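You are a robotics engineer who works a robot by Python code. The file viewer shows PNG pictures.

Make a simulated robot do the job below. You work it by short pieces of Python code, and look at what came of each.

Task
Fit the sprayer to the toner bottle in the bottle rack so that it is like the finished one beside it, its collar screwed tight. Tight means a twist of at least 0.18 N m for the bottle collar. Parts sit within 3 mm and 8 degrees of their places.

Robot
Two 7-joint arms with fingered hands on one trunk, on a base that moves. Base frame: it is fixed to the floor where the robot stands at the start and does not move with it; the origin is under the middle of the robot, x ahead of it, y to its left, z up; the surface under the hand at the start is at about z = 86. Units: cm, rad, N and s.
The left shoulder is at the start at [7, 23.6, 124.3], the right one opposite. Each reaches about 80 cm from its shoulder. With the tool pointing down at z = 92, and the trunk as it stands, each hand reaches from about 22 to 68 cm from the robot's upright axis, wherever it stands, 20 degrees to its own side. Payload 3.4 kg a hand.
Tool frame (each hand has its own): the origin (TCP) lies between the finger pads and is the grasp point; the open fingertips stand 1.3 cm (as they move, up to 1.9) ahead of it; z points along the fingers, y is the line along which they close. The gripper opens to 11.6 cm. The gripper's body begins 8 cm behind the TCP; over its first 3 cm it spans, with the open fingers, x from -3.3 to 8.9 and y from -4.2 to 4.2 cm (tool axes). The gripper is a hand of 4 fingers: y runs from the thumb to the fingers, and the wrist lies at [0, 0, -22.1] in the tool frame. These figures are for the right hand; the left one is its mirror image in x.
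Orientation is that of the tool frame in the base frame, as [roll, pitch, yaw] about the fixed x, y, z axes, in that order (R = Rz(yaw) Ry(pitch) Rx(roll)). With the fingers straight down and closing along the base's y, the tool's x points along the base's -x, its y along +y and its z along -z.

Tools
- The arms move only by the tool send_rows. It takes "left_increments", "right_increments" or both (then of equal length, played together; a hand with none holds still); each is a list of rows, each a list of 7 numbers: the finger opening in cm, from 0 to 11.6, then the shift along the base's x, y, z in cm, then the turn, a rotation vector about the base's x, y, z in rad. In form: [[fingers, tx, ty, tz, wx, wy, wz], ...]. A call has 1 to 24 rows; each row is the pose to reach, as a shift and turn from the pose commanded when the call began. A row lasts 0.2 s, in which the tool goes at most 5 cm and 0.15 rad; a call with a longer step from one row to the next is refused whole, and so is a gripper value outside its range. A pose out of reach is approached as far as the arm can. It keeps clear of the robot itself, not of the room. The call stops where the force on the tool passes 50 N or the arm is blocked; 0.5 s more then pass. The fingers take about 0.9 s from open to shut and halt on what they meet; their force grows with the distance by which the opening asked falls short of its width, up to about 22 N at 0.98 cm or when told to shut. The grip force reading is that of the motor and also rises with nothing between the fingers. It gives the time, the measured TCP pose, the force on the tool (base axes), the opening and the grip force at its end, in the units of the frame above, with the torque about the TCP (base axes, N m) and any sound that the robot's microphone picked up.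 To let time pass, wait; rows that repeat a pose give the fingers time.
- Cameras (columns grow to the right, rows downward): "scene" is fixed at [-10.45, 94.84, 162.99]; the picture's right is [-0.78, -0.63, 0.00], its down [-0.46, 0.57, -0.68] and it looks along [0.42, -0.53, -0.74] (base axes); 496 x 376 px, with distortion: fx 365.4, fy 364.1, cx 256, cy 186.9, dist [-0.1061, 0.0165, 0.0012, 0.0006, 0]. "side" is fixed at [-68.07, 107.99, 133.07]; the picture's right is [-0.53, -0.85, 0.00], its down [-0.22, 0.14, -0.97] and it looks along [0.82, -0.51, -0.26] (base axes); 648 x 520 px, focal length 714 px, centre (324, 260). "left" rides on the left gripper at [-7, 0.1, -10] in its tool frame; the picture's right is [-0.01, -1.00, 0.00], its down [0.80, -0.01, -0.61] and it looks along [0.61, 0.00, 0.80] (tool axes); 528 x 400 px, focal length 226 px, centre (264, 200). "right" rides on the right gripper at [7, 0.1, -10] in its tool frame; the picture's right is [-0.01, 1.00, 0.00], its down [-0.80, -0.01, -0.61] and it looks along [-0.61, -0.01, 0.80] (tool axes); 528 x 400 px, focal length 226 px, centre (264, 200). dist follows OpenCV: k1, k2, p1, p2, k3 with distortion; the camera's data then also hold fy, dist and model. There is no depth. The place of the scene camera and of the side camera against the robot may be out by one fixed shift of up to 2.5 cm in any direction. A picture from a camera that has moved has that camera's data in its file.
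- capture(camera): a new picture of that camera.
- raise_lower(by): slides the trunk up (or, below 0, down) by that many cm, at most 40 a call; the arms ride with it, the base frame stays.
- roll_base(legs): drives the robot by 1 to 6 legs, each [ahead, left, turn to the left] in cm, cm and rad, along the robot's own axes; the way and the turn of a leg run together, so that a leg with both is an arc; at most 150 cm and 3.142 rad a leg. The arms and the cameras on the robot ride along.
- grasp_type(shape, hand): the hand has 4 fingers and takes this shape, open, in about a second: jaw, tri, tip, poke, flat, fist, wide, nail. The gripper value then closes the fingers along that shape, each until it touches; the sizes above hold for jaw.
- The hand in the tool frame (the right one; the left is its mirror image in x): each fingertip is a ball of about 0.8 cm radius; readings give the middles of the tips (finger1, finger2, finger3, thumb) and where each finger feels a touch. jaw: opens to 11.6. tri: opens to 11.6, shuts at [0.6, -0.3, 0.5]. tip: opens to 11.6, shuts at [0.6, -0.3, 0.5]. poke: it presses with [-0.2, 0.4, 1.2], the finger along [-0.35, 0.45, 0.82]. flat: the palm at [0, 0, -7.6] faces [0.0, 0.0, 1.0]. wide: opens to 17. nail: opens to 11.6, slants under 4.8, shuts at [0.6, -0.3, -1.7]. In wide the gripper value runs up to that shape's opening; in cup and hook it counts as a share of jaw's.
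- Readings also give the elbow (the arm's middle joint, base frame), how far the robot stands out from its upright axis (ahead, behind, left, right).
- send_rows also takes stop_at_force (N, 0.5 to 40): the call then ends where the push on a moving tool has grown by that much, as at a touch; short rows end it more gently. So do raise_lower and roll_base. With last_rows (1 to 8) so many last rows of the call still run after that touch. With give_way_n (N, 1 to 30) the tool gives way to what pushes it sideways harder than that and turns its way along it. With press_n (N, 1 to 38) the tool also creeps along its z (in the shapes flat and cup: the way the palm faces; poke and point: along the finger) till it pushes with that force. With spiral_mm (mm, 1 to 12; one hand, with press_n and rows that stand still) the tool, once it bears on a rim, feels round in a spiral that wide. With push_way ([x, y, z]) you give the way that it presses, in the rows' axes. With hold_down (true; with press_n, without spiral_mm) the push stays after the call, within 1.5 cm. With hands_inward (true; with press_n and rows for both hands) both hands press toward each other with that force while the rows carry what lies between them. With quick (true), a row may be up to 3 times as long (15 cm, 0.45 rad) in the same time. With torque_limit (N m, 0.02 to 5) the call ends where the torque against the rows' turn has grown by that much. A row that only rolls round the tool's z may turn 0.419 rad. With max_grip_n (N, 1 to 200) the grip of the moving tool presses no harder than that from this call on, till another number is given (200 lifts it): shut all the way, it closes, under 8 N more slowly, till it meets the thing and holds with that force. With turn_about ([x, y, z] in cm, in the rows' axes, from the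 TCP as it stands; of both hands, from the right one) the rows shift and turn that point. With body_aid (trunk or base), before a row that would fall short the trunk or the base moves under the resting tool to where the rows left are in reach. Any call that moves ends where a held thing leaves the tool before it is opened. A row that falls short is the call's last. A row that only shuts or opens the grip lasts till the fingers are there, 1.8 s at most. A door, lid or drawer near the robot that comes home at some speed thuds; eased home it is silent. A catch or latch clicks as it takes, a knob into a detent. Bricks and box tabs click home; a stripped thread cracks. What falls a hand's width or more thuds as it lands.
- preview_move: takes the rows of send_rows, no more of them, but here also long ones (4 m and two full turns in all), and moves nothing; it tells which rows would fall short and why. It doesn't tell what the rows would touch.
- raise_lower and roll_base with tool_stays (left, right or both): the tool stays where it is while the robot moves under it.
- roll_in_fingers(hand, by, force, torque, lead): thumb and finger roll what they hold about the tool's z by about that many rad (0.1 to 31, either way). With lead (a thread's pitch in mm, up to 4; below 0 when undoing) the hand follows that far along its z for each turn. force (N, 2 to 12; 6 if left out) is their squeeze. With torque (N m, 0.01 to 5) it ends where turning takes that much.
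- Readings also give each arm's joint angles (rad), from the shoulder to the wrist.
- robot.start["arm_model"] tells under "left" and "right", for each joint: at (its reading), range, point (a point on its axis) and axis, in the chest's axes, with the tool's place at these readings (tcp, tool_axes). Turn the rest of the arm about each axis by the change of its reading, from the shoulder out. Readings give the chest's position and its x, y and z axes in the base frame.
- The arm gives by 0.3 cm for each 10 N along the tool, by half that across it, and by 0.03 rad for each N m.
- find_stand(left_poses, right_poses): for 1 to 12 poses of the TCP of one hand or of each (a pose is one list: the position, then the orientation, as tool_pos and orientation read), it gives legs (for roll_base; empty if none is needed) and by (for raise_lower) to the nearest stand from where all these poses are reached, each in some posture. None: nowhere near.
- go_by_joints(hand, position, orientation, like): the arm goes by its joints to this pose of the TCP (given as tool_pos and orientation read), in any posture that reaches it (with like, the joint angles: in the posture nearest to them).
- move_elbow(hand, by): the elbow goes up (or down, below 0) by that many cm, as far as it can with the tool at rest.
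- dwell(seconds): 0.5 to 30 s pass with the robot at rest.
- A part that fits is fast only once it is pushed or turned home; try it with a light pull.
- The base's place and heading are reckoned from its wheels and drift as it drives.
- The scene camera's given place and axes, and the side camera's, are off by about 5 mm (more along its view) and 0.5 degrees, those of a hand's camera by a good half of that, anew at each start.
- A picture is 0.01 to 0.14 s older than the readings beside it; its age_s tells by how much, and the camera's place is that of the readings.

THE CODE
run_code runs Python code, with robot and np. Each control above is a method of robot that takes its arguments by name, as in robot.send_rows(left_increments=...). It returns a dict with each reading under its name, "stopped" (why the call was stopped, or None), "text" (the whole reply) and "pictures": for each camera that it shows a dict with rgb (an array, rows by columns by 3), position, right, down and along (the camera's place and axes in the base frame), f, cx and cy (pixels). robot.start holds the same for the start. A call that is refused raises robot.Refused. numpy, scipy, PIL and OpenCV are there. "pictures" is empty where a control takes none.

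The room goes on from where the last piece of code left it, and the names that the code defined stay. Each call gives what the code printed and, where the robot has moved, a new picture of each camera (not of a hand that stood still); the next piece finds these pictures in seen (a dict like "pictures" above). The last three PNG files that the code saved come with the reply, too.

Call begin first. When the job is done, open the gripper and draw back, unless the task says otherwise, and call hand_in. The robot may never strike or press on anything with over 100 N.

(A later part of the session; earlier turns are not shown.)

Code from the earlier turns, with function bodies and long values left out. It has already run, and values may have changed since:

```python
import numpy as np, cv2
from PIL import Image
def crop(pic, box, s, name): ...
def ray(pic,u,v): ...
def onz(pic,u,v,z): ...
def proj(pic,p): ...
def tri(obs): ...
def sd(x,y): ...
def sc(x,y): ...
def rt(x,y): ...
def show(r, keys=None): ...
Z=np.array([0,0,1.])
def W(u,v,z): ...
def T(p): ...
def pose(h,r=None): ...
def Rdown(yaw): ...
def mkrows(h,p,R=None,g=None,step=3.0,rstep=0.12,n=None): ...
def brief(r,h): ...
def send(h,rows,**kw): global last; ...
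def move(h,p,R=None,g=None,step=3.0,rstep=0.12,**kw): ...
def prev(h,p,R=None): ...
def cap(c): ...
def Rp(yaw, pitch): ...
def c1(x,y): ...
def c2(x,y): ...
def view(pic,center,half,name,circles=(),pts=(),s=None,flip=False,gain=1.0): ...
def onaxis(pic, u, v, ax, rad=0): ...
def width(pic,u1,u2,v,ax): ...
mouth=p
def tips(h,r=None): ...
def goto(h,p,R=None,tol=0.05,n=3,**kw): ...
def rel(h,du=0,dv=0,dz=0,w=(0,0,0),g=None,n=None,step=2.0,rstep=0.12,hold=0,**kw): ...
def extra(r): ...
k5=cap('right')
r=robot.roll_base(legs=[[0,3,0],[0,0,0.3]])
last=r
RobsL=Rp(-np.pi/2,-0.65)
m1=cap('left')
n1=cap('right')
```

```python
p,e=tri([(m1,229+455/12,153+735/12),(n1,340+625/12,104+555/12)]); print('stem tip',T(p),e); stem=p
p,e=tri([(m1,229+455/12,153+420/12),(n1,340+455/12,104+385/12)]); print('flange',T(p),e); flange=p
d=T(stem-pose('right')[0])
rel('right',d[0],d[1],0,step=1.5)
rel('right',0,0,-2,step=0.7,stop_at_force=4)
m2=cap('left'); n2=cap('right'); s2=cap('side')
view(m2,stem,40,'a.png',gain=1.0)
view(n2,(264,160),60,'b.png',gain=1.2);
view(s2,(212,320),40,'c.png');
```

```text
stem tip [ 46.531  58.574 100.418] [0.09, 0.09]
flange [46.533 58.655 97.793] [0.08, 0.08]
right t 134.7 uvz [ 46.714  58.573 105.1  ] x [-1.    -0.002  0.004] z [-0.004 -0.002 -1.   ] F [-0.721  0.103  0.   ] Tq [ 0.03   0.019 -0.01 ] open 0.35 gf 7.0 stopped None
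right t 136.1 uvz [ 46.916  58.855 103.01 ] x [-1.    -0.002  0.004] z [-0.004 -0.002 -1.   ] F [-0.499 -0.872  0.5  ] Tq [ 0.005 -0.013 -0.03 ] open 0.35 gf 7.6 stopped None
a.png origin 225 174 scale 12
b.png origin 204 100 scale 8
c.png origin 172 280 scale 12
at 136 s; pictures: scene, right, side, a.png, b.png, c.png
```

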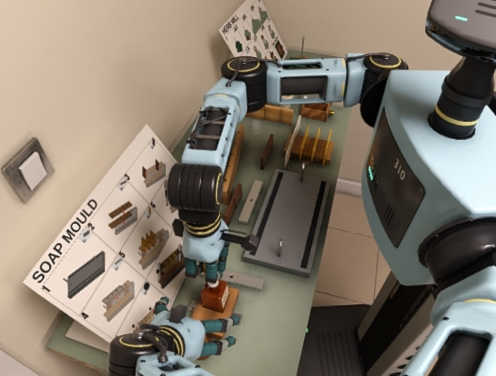

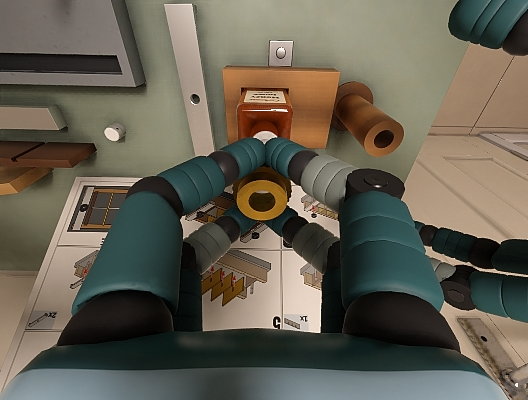

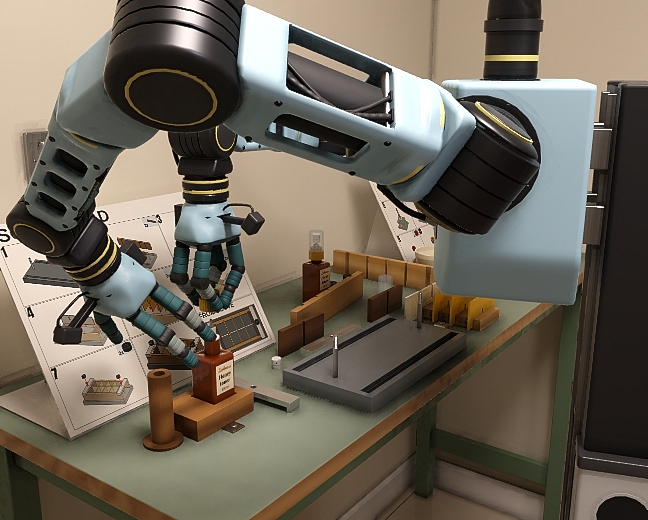

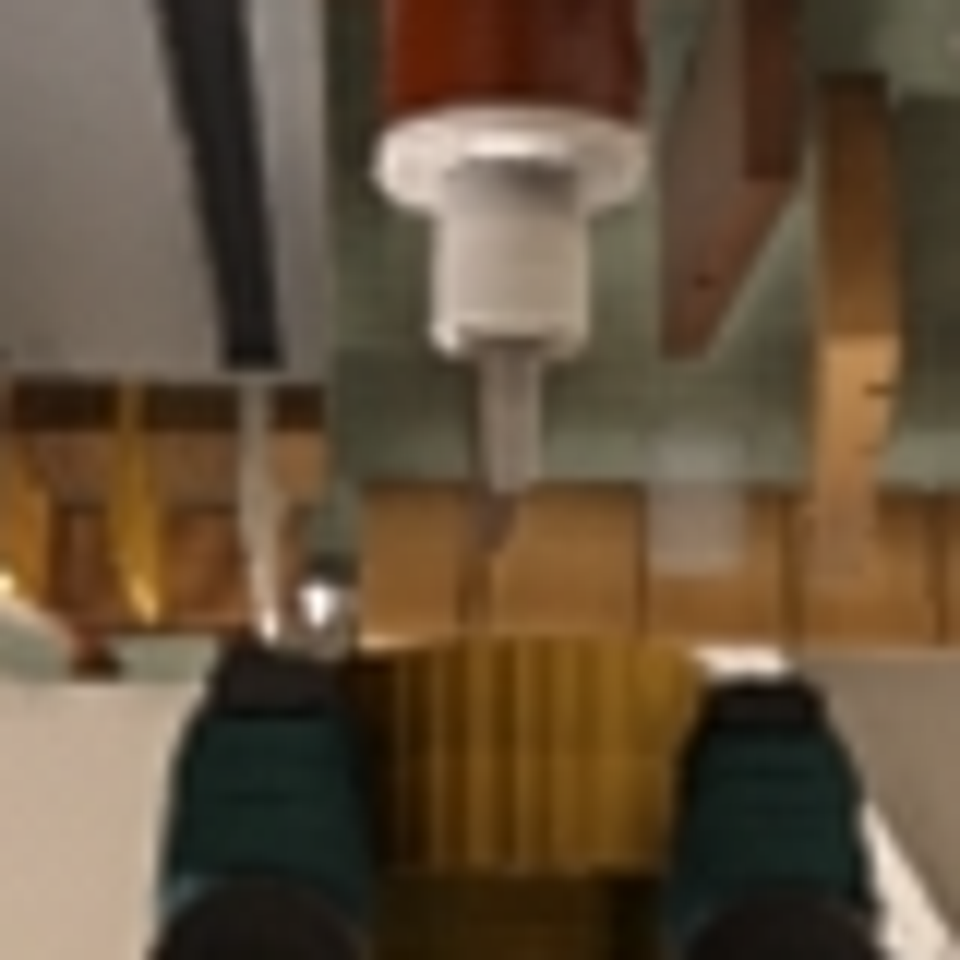

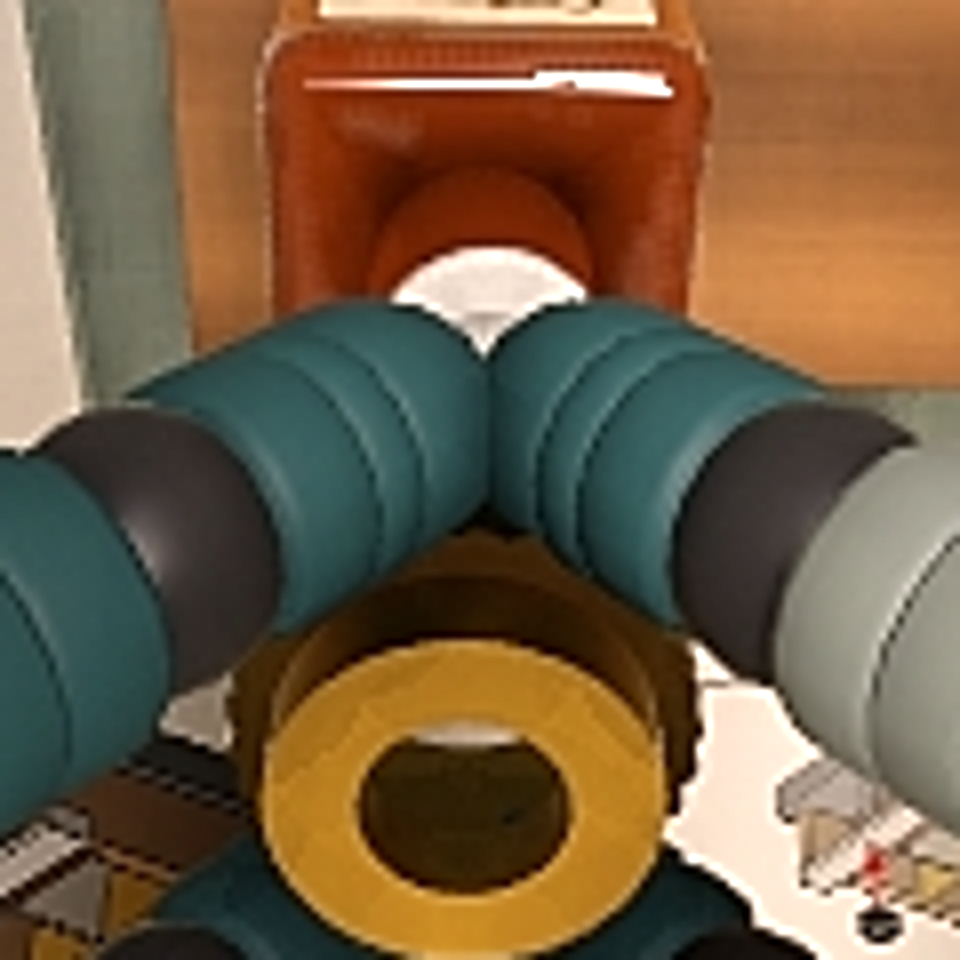

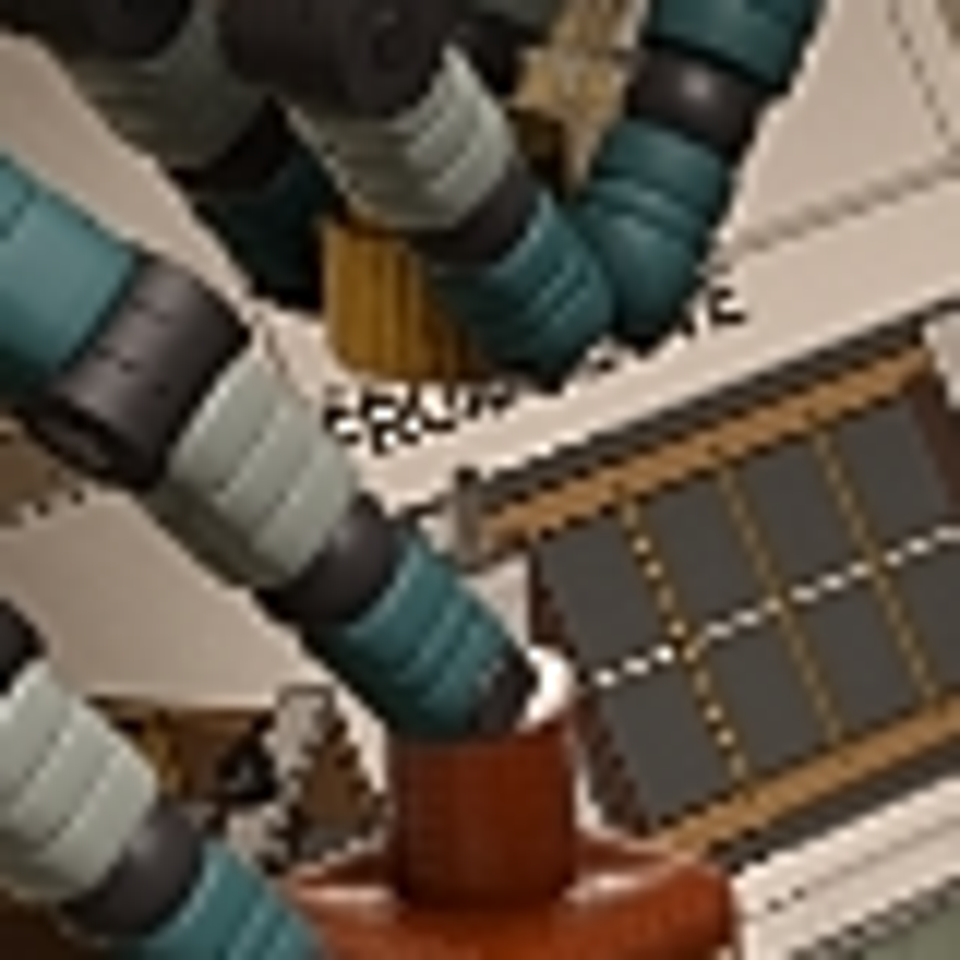

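```python
rel('right',-0.07,0.15,0)
rel('right',0,0,-3.3,step=0.4,stop_at_force=2.5)
m2=cap('left'); n2=cap('right'); s2=cap('side')
view(m2,flange+Z,40,'a.png',gain=1.2)
view(n2,(264,170),60,'b.png',gain=1.2);
view(s2,(212,330),40,'c.png');
```

```text
right t 136.6 uvz [ 46.596  58.8   102.94 ] x [-1.    -0.002  0.004] z [-0.004 -0.002 -1.   ] F [-0.153 -0.589  0.   ] Tq [ 0.009 -0.004  0.02 ] open 0.35 gf 7.4 stopped None
right t 138.8 uvz [46.621 58.855 99.63 ] x [-1.    -0.004  0.004] z [-0.004 -0.002 -1.   ] F [ 0.091 -0.041 -0.4  ] Tq [-0.013 -0.005  0.01 ] open 0.35 gf 7.7 stopped None
a.png origin 225 158 scale 12
b.png origin 204 110 scale 8
c.png origin 172 290 scale 12
at 139 s; pictures: scene, right, side, a.png, b.png, c.png
```

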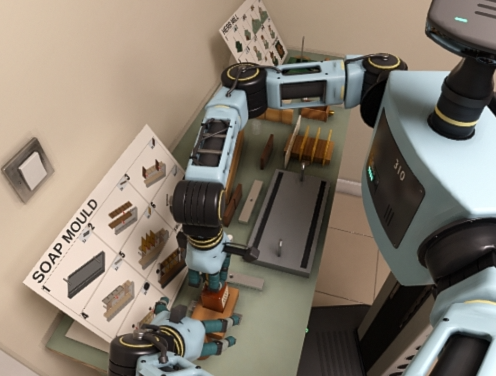

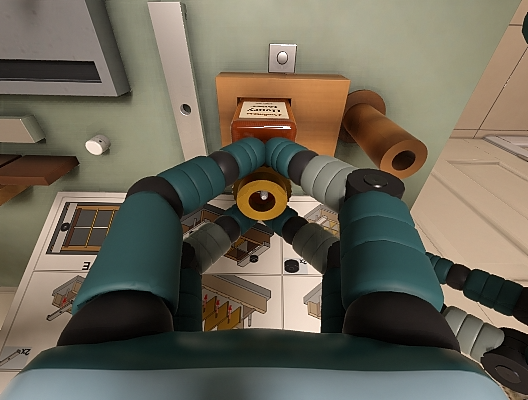

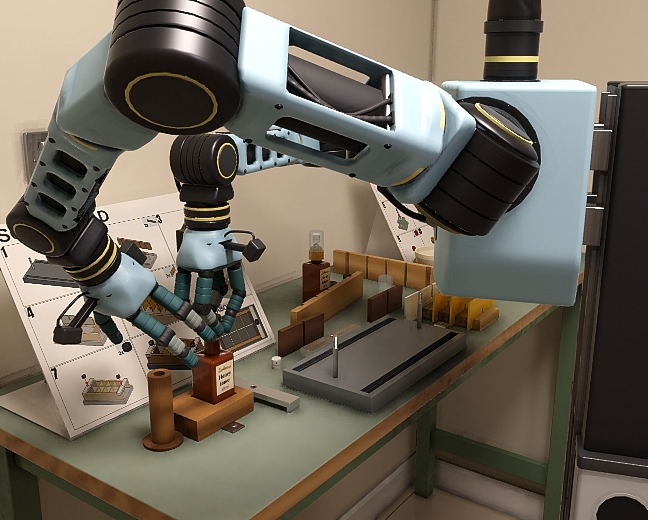

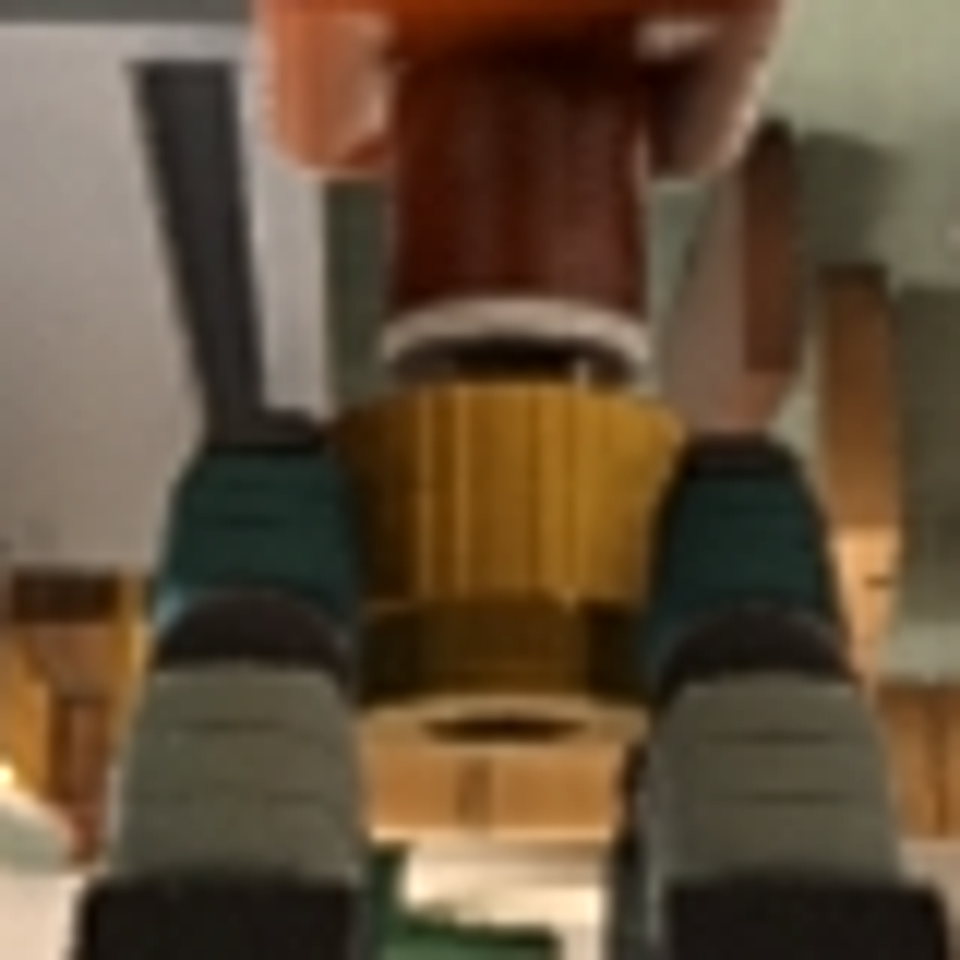

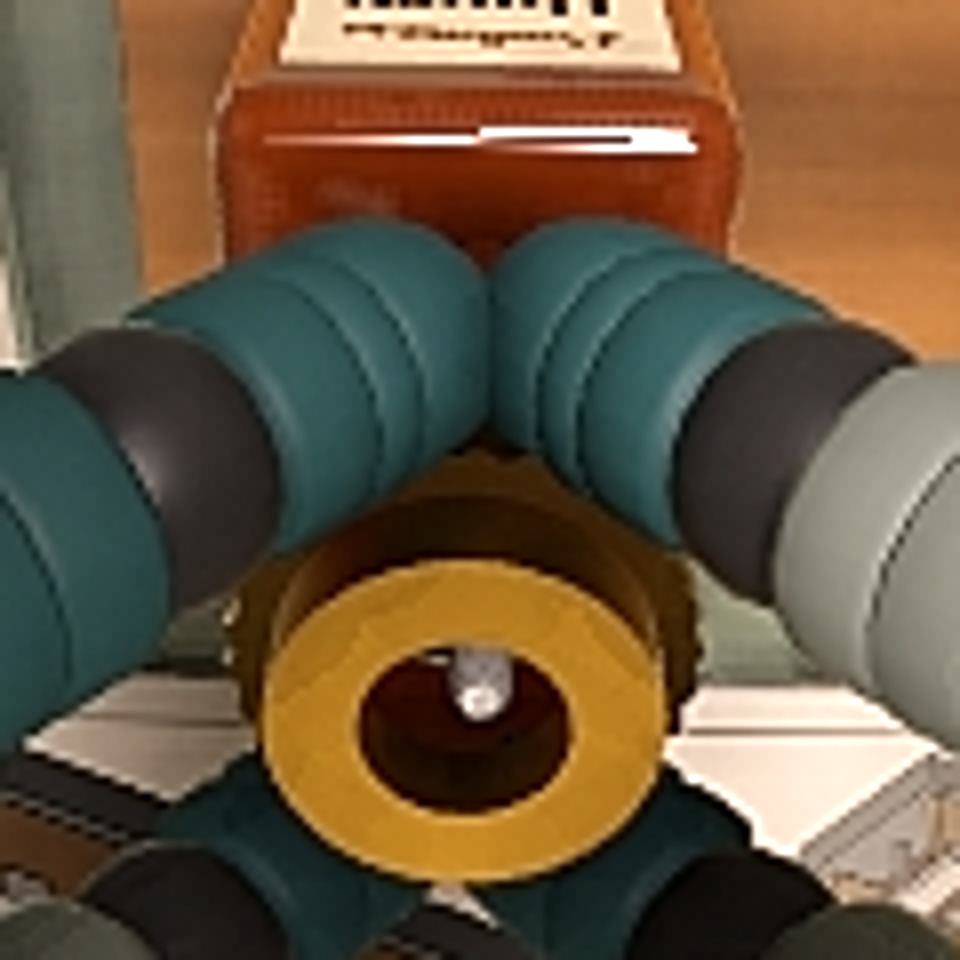

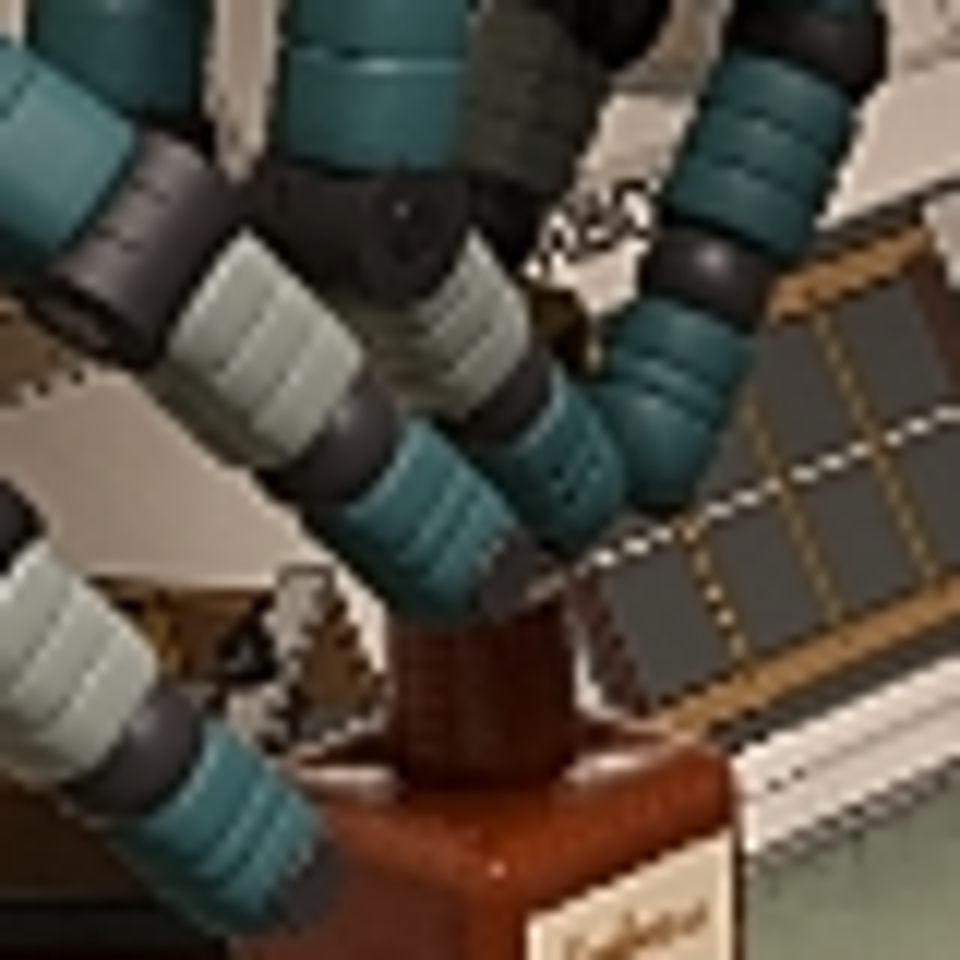

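```python
rel('right',0.08,0.06,0)
r=rel('right',0,0,-2.0,n=20,stop_at_force=2.5); extra(r)
def look(name=''):
    m=cap('left'); n=cap('right')
    a=view(m,flange,40,None,gain=1.2,s=8)
    b=view(n,(264,180),40,None,gain=1.2,s=8)
    Image.fromarray(np.hstack([a,b])).save(name or 'a.png')
    return m,n
m3,n3=look()
```

```text
right t 139.4 uvz [46.714 58.77  99.71 ] x [-1.    -0.002  0.004] z [-0.004 -0.002 -1.   ] F [ 0.639 -0.285 -0.7  ] Tq [ 0.023 -0.021 -0.05 ] open 0.35 gf 7.0 stopped None
right t 143.8 uvz [46.811 58.792 97.97 ] x [-1.    -0.002  0.004] z [-0.004 -0.002 -1.   ] F [-0.132 -0.051 -0.7  ] Tq [-0.018  0.008  0.01 ] open 0.35 gf 7.1 stopped stopped in row 20 (right hand): the force on the tool changed by as much as was asked; the commanded pose now lies on the row's line, as far along as the tool got
   left_fingertips: [[-1.96, 6.62, 0.5], [1.94, 6.65, 0.48], [1.86, -6.64, 0.5], [-1.93, -6.61, 0.5]]
   right_fingertips: [[1.9, 0.81, 0.39], [-1.81, 0.55, 0.29], [-1.83, -0.79, 0.43], [1.94, -0.48, 0.31]]
   right_touch: [[1.43, 0.53, 0.42], [-1.47, 0.38, 0.76], [-1.48, -0.58, 0.45], -]
   right joints allow a turn about the tool's z of: [2.967, -3.142]
   stopped in row 20 (right hand): the force on the tool changed by as much as was asked; the commanded pose now lies on the row's line, as far along as the tool got
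None origin 225 148 scale 8
None origin 224 140 scale 8
at 144 s; pictures: scene, right, side, a.png
```

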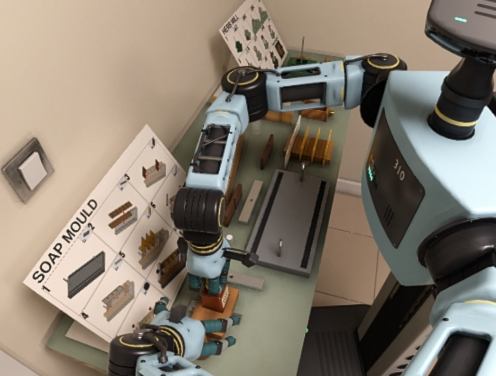

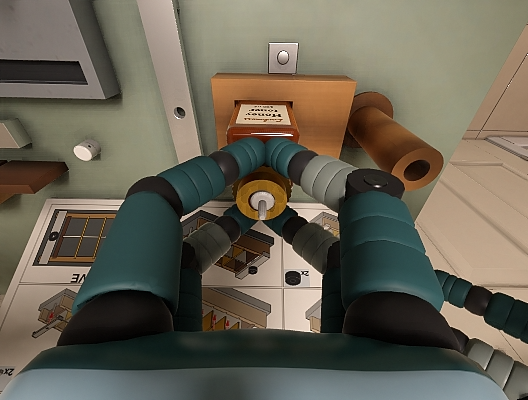

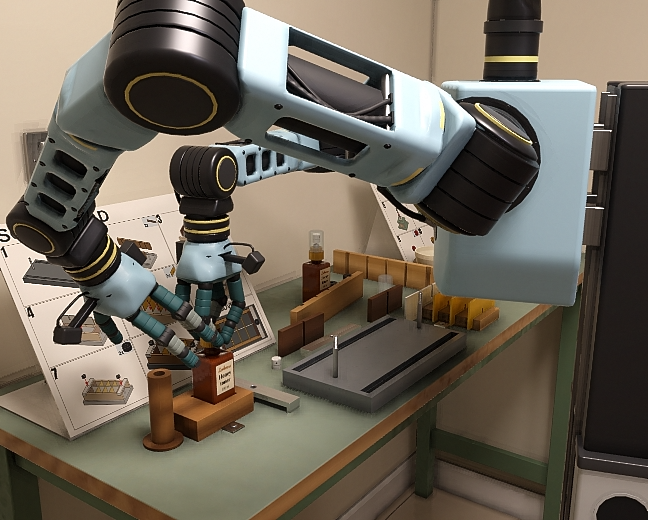

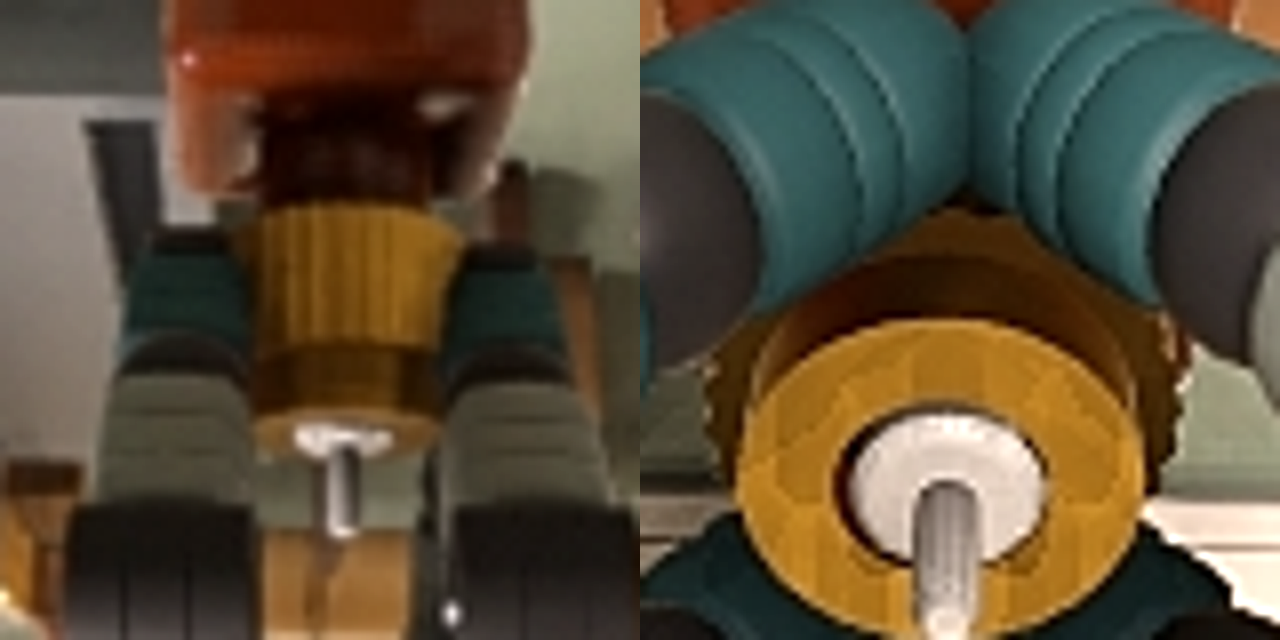

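```python
rel('left',0,4.5,0.5,step=1.5)
def turn(h,ang,step=0.15,**kw):
    # ang>0: clockwise seen from above
    n=int(np.ceil(abs(ang)/step))
    r=rel(h,w=(0,0,-ang),n=n,**kw); extra(r); return r
r=turn('right',1.5,step=0.1,press_n=3,torque_limit=0.15)
m3,n3=look()
```

```text
left t 145.6 uvz [ 46.18   73.147 101.75 ] x [ 0.001 -0.792  0.61 ] z [ 0.005 -0.61  -0.792] F [-0.629  0.062 -0.5  ] Tq [ 0.027 -0.012 -0.01 ] open 11.55 gf 0.0 stopped None
right t 149.1 uvz [46.69  58.813 97.82 ] x [-0.078  0.997 -0.005] z [-0.005 -0.005 -1.   ] F [ 0.395 -0.833  1.6  ] Tq [-0.035 -0.028  0.03 ] open 0.35 gf 7.3 stopped None
   left_fingertips: [[-1.96, 6.62, 0.5], [1.94, 6.65, 0.48], [1.86, -6.64, 0.5], [-1.93, -6.61, 0.5]]
   right_fingertips: [[1.9, 0.81, 0.39], [-1.81, 0.55, 0.29], [-1.83, -0.79, 0.43], [1.94, -0.48, 0.31]]
   right_touch: [[1.45, 0.42, 0.36], [-1.49, 0.41, 0.67], [-1.4, -0.61, 0.31], [1.57, -0.33, 0.39]]
   right joints allow a turn about the tool's z of: [1.396, -4.538]
None origin 224 154 scale 8
None origin 224 140 scale 8
at 149 s; pictures: scene, right, left, side, a.png
```

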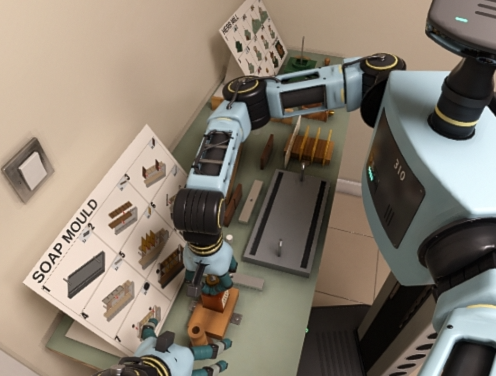

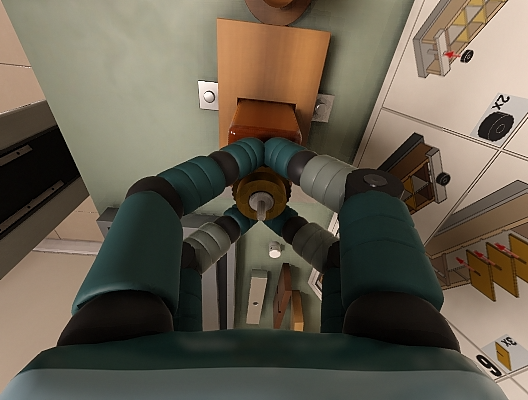

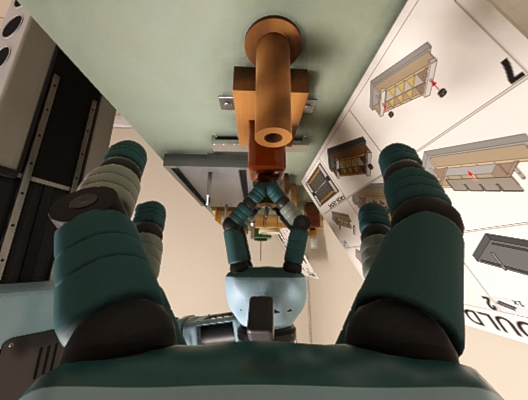

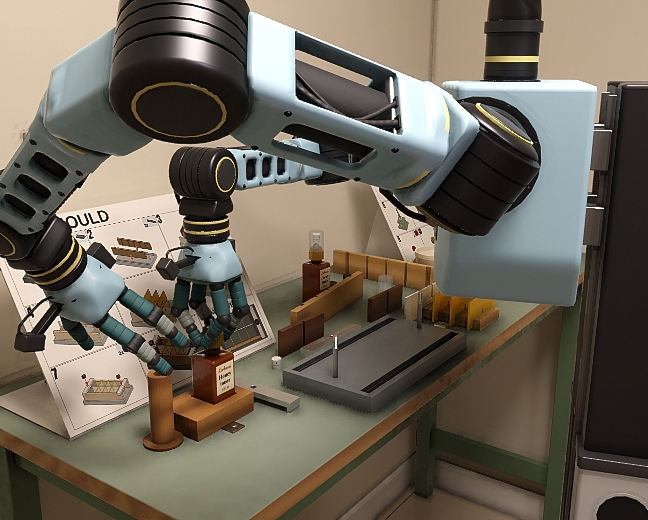

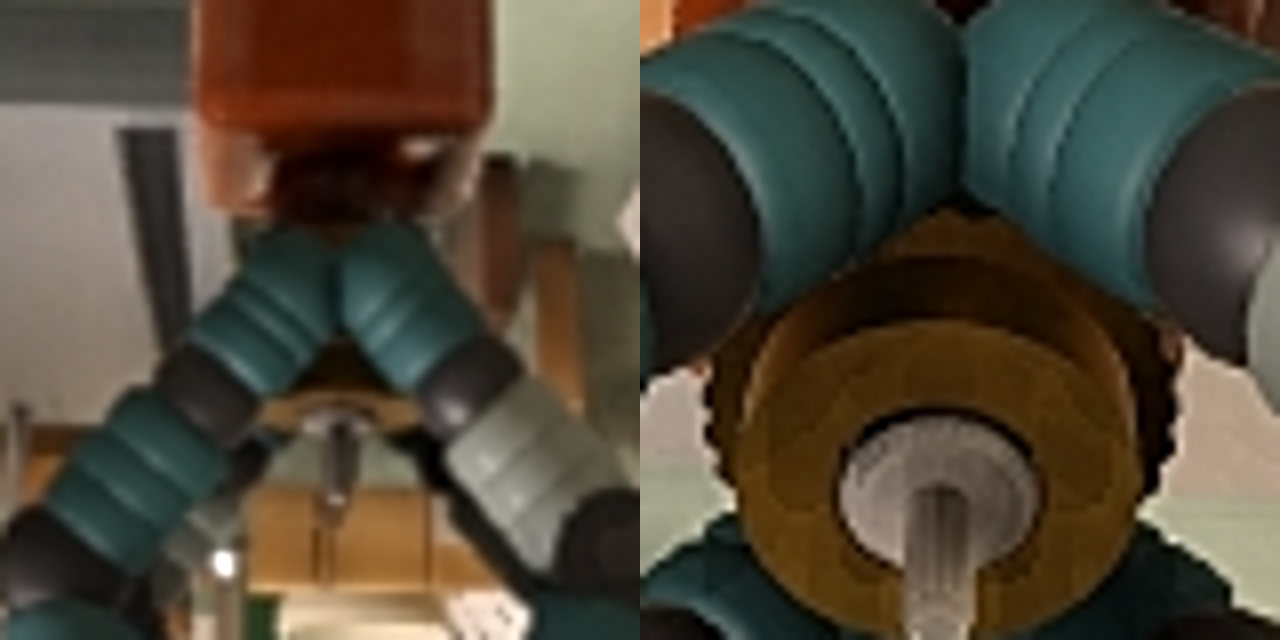

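```python
def regrip(back,gn=7):
    rel('right',g=3.0,hold=1)
    rel('right',w=(0,0,back),n=int(np.ceil(back/0.25)))
    m=cap('left')
    r=rel('right',g=0,hold=2,max_grip_n=gn); extra(r)
    return m
m4=regrip(3.0)
view(m4,flange,30,'b.png',gain=1.3)
r=turn('right',1.5,step=0.1,press_n=3,torque_limit=0.15)
m3,n3=look()
```

```text
right t 150.3 uvz [46.719 58.855 97.68 ] x [-0.078  0.997 -0.005] z [-0.005 -0.005 -1.   ] F [-0.171  0.843  0.2  ] Tq [-0.005  0.013 -0.01 ] open 3.13 gf 0.1 stopped None
right t 153.3 uvz [46.757 59.013 97.68 ] x [-0.068 -0.998  0.001] z [-0.004 -0.001 -1.   ] F [-0.103 -0.721  0.4  ] Tq [ 0.027 -0.012  0.   ] open 3.13 gf 0.0 stopped None
right t 155.9 uvz [46.766 58.812 97.78 ] x [-0.069 -0.998  0.002] z [-0.003 -0.002 -1.   ] F [ 0.499  0.872 -0.2  ] Tq [ 0.019 -0.03  -0.03 ] open 0.69 gf 4.1 stopped None
   left_mean force: [0.02, 0.01, -0.11]
   left_fingertips: [[-1.96, 6.62, 0.5], [1.94, 6.65, 0.48], [1.86, -6.64, 0.5], [-1.93, -6.61, 0.5]]
   right_mean force: [0.34, 0.04, -0.02]
   right_fingertips: [[1.93, 1.28, 0.48], [-1.82, 0.93, 0.4], [-1.86, -0.75, 0.52], [1.86, -1.15, 0.45]]
   right_touch: [[1.39, 0.95, 0.41], [-1.28, 0.49, 0.43], [-1.36, -0.48, 0.45], [1.44, -0.78, 0.46]]
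   right joints allow a turn about the tool's z of: [4.363, -1.571]
b.png origin 234 164 scale 16
right t 159.5 uvz [46.8   58.841 97.45 ] x [-1.     0.    -0.003] z [ 0.003 -0.002 -1.   ] F [ 1.562 -0.917  2.7  ] Tq [-0.058 -0.007  0.03 ] open 0.57 gf 6.9 stopped None
   left_fingertips: [[-1.96, 6.62, 0.5], [1.94, 6.65, 0.48], [1.86, -6.64, 0.5], [-1.93, -6.61, 0.5]]
   right_fingertips: [[1.94, 1.2, 0.34], [-1.94, 0.83, 0.39], [-1.97, -0.62, 0.34], [1.86, -1.05, 0.37]]
   right_touch: [[1.38, 0.88, 0.39], [-1.41, 0.61, 0.39], [-1.31, -0.35, 0.36], [1.56, -0.67, 0.32]]
   right joints allow a turn about the tool's z of: [2.967, -3.142]
None origin 224 155 scale 8
None origin 224 140 scale 8
at 160 s; pictures: scene, right, side, b.png, a.png
```

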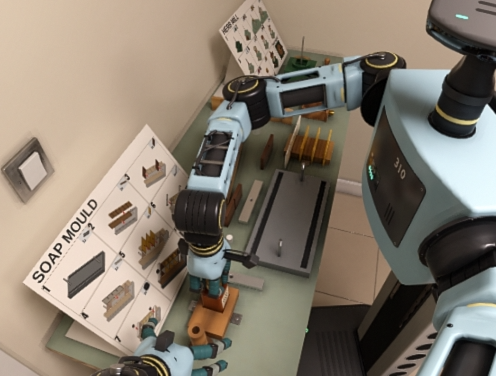

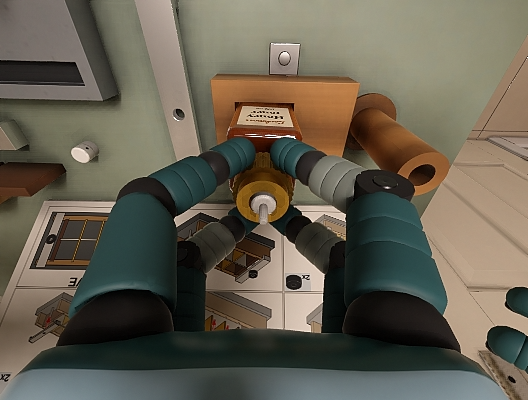

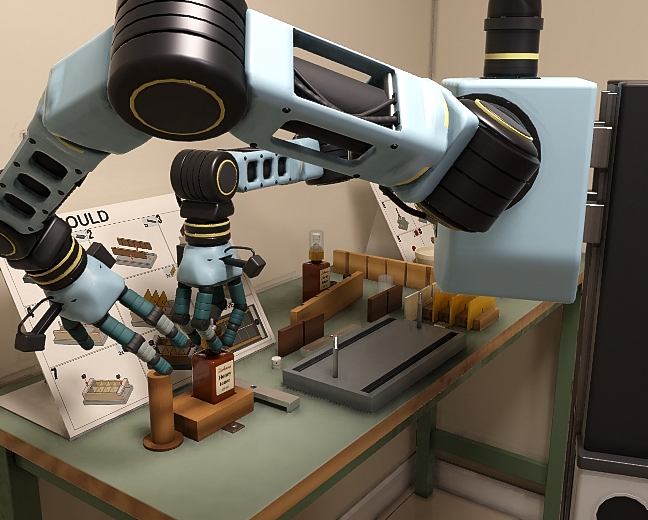

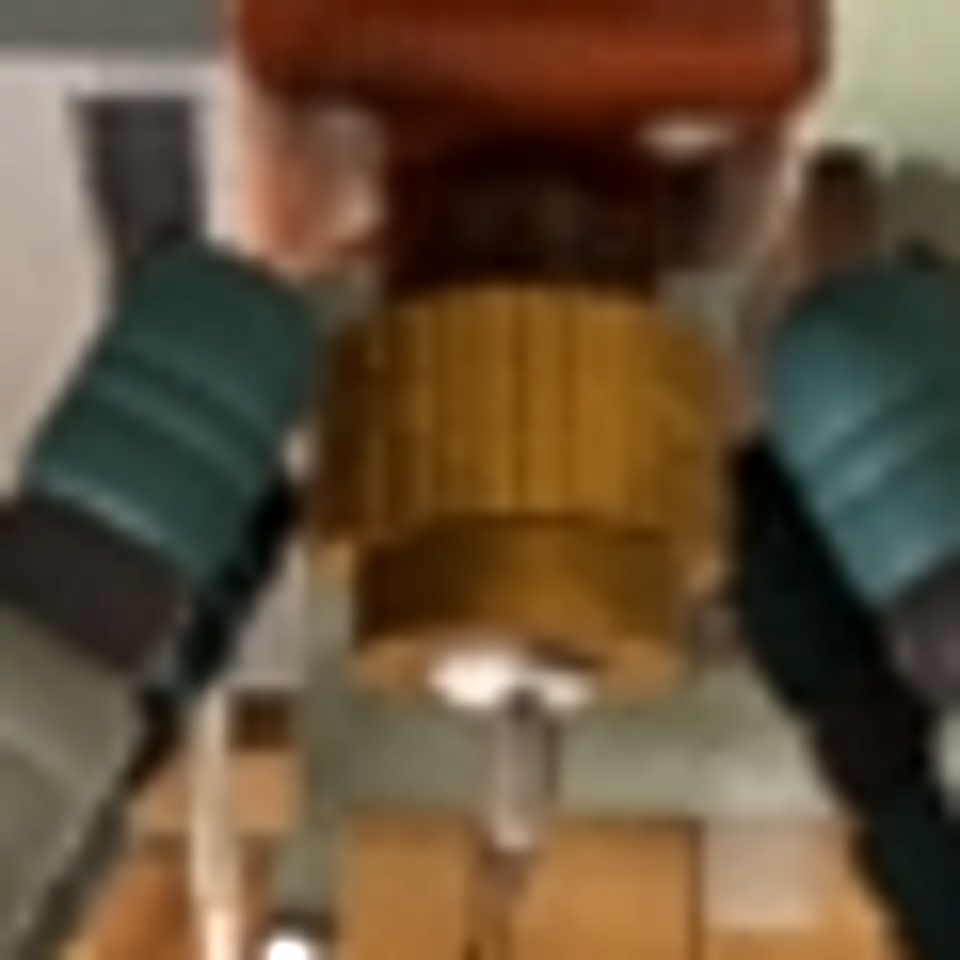

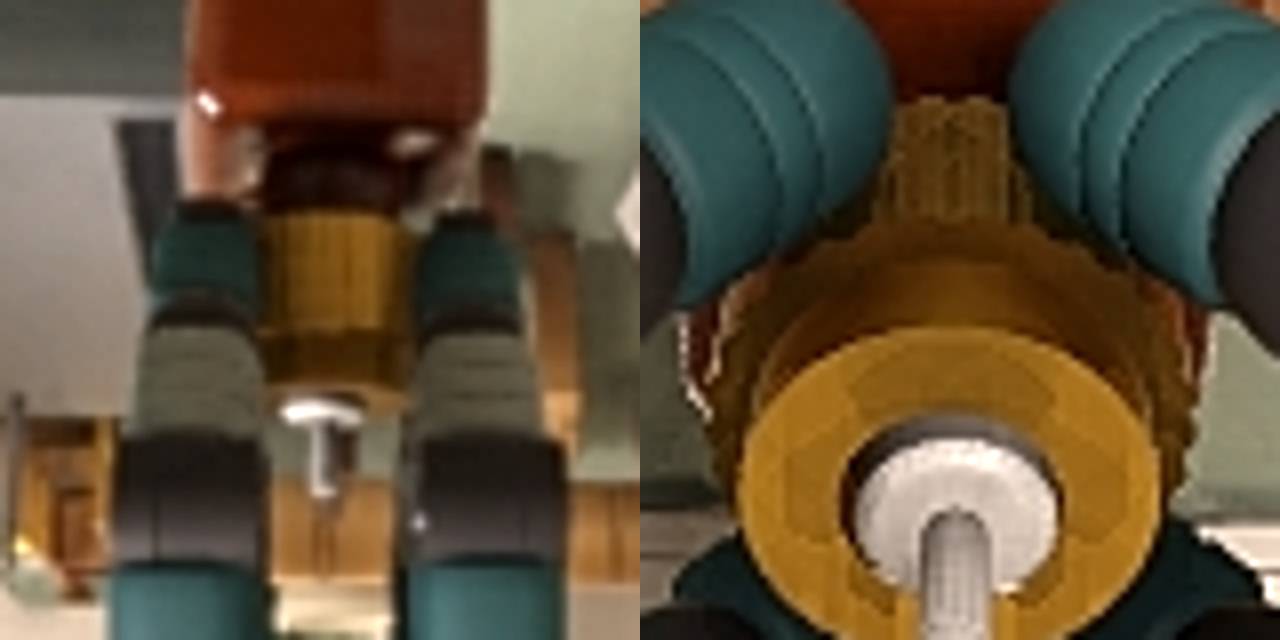

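```python
r=turn('right',1.5,step=0.1,press_n=2.5,torque_limit=0.15)
total=4.5
if not r['stopped']:
    rel('right',g=3.0,hold=1)
    rel('right',-0.08,0,0.25,w=(0,0,3.0),n=12)
    m4=cap('left'); view(m4,flange,30,'b.png',gain=1.3)
    r=rel('right',g=0,hold=4,max_grip_n=7); extra(r)
    r=turn('right',1.5,step=0.1,press_n=2.5,torque_limit=0.15)
m3,n3=look()
```

```text
right t 163.2 uvz [46.713 58.792 97.33 ] x [-0.073  0.997 -0.006] z [-0.001 -0.006 -1.   ] F [0.519 0.426 0.9  ] Tq [-0.013 -0.005  0.03 ] open 0.76 gf 5.8 stopped None
   left_fingertips: [[-1.96, 6.62, 0.5], [1.94, 6.65, 0.48], [1.86, -6.64, 0.5], [-1.93, -6.61, 0.5]]
   right_fingertips: [[1.94, 1.2, 0.34], [-1.91, 0.9, 0.41], [-1.97, -0.62, 0.34], [1.86, -1.05, 0.37]]
   right_touch: [[1.41, 0.82, 0.41], [-1.27, 0.61, 0.4], [-1.39, -0.33, 0.36], [1.48, -0.66, 0.42]]
   right joints allow a turn about the tool's z of: [1.571, -4.538]
right t 164.8 uvz [46.707 58.828 97.28 ] x [-0.073  0.997 -0.008] z [-0.001 -0.008 -1.   ] F [-0.021 -0.538  0.9  ] Tq [ 0.009 -0.004  0.03 ] open 3.18 gf 0.1 stopped None
right t 167.8 uvz [46.658 58.816 97.56 ] x [-0.068 -0.998  0.003] z [-0.006 -0.003 -1.   ] F [-0.111  0.488 -0.3  ] Tq [ 0.005 -0.013 -0.02 ] open 3.17 gf 0.0 stopped None
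b.png origin 234 165 scale 16
right t 169.7 uvz [46.653 58.83  97.52 ] x [-0.073 -0.997  0.003] z [-0.004 -0.003 -1.   ] F [-0.06   0.355  0.3  ] Tq [-0.013 -0.005 -0.07 ] open 0.78 gf 5.0 stopped None
   left_mean force: [0.15, -0.07, 0.04]
   left_fingertips: [[-1.96, 6.62, 0.5], [1.94, 6.65, 0.48], [1.86, -6.64, 0.5], [-1.93, -6.61, 0.5]]
   right_mean force: [-0.01, 0.24, 0.09]
   right_fingertips: [[1.92, 0.94, 0.41], [-1.87, 0.85, 0.33], [-1.86, -1.11, 0.44], [1.87, -1.21, 0.45]]
   right_touch: [[1.35, 0.49, 0.39], [-1.33, 0.56, 0.44], [-1.37, -0.64, 0.44], [1.29, -0.93, 0.33]]
   right joints allow a turn about the tool's z of: [4.538, -1.571]
right t 173.4 uvz [46.726 58.797 97.44 ] x [-1.    -0.004 -0.   ] z [ 0.    -0.002 -1.   ] F [0.418 0.69  1.8  ] Tq [0.021 0.023 0.06 ] open 0.78 gf 7.0 stopped None
   left_fingertips: [[-1.96, 6.62, 0.5], [1.94, 6.65, 0.48], [1.86, -6.64, 0.5], [-1.93, -6.61, 0.5]]
   right_fingertips: [[1.95, 0.73, 0.34], [-1.91, 0.82, 0.32], [-1.95, -1.04, 0.38], [1.87, -1.05, 0.3]]
   right_touch: [[1.45, 0.38, 0.37], [-1.49, 0.51, 0.36], [-1.44, -0.61, 0.44], [1.39, -0.81, 0.3]]
   right joints allow a turn about the tool's z of: [2.967, -3.142]
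None origin 224 155 scale 8
None origin 224 140 scale 8
at 173 s; pictures: scene, side, b.png, a.png
```

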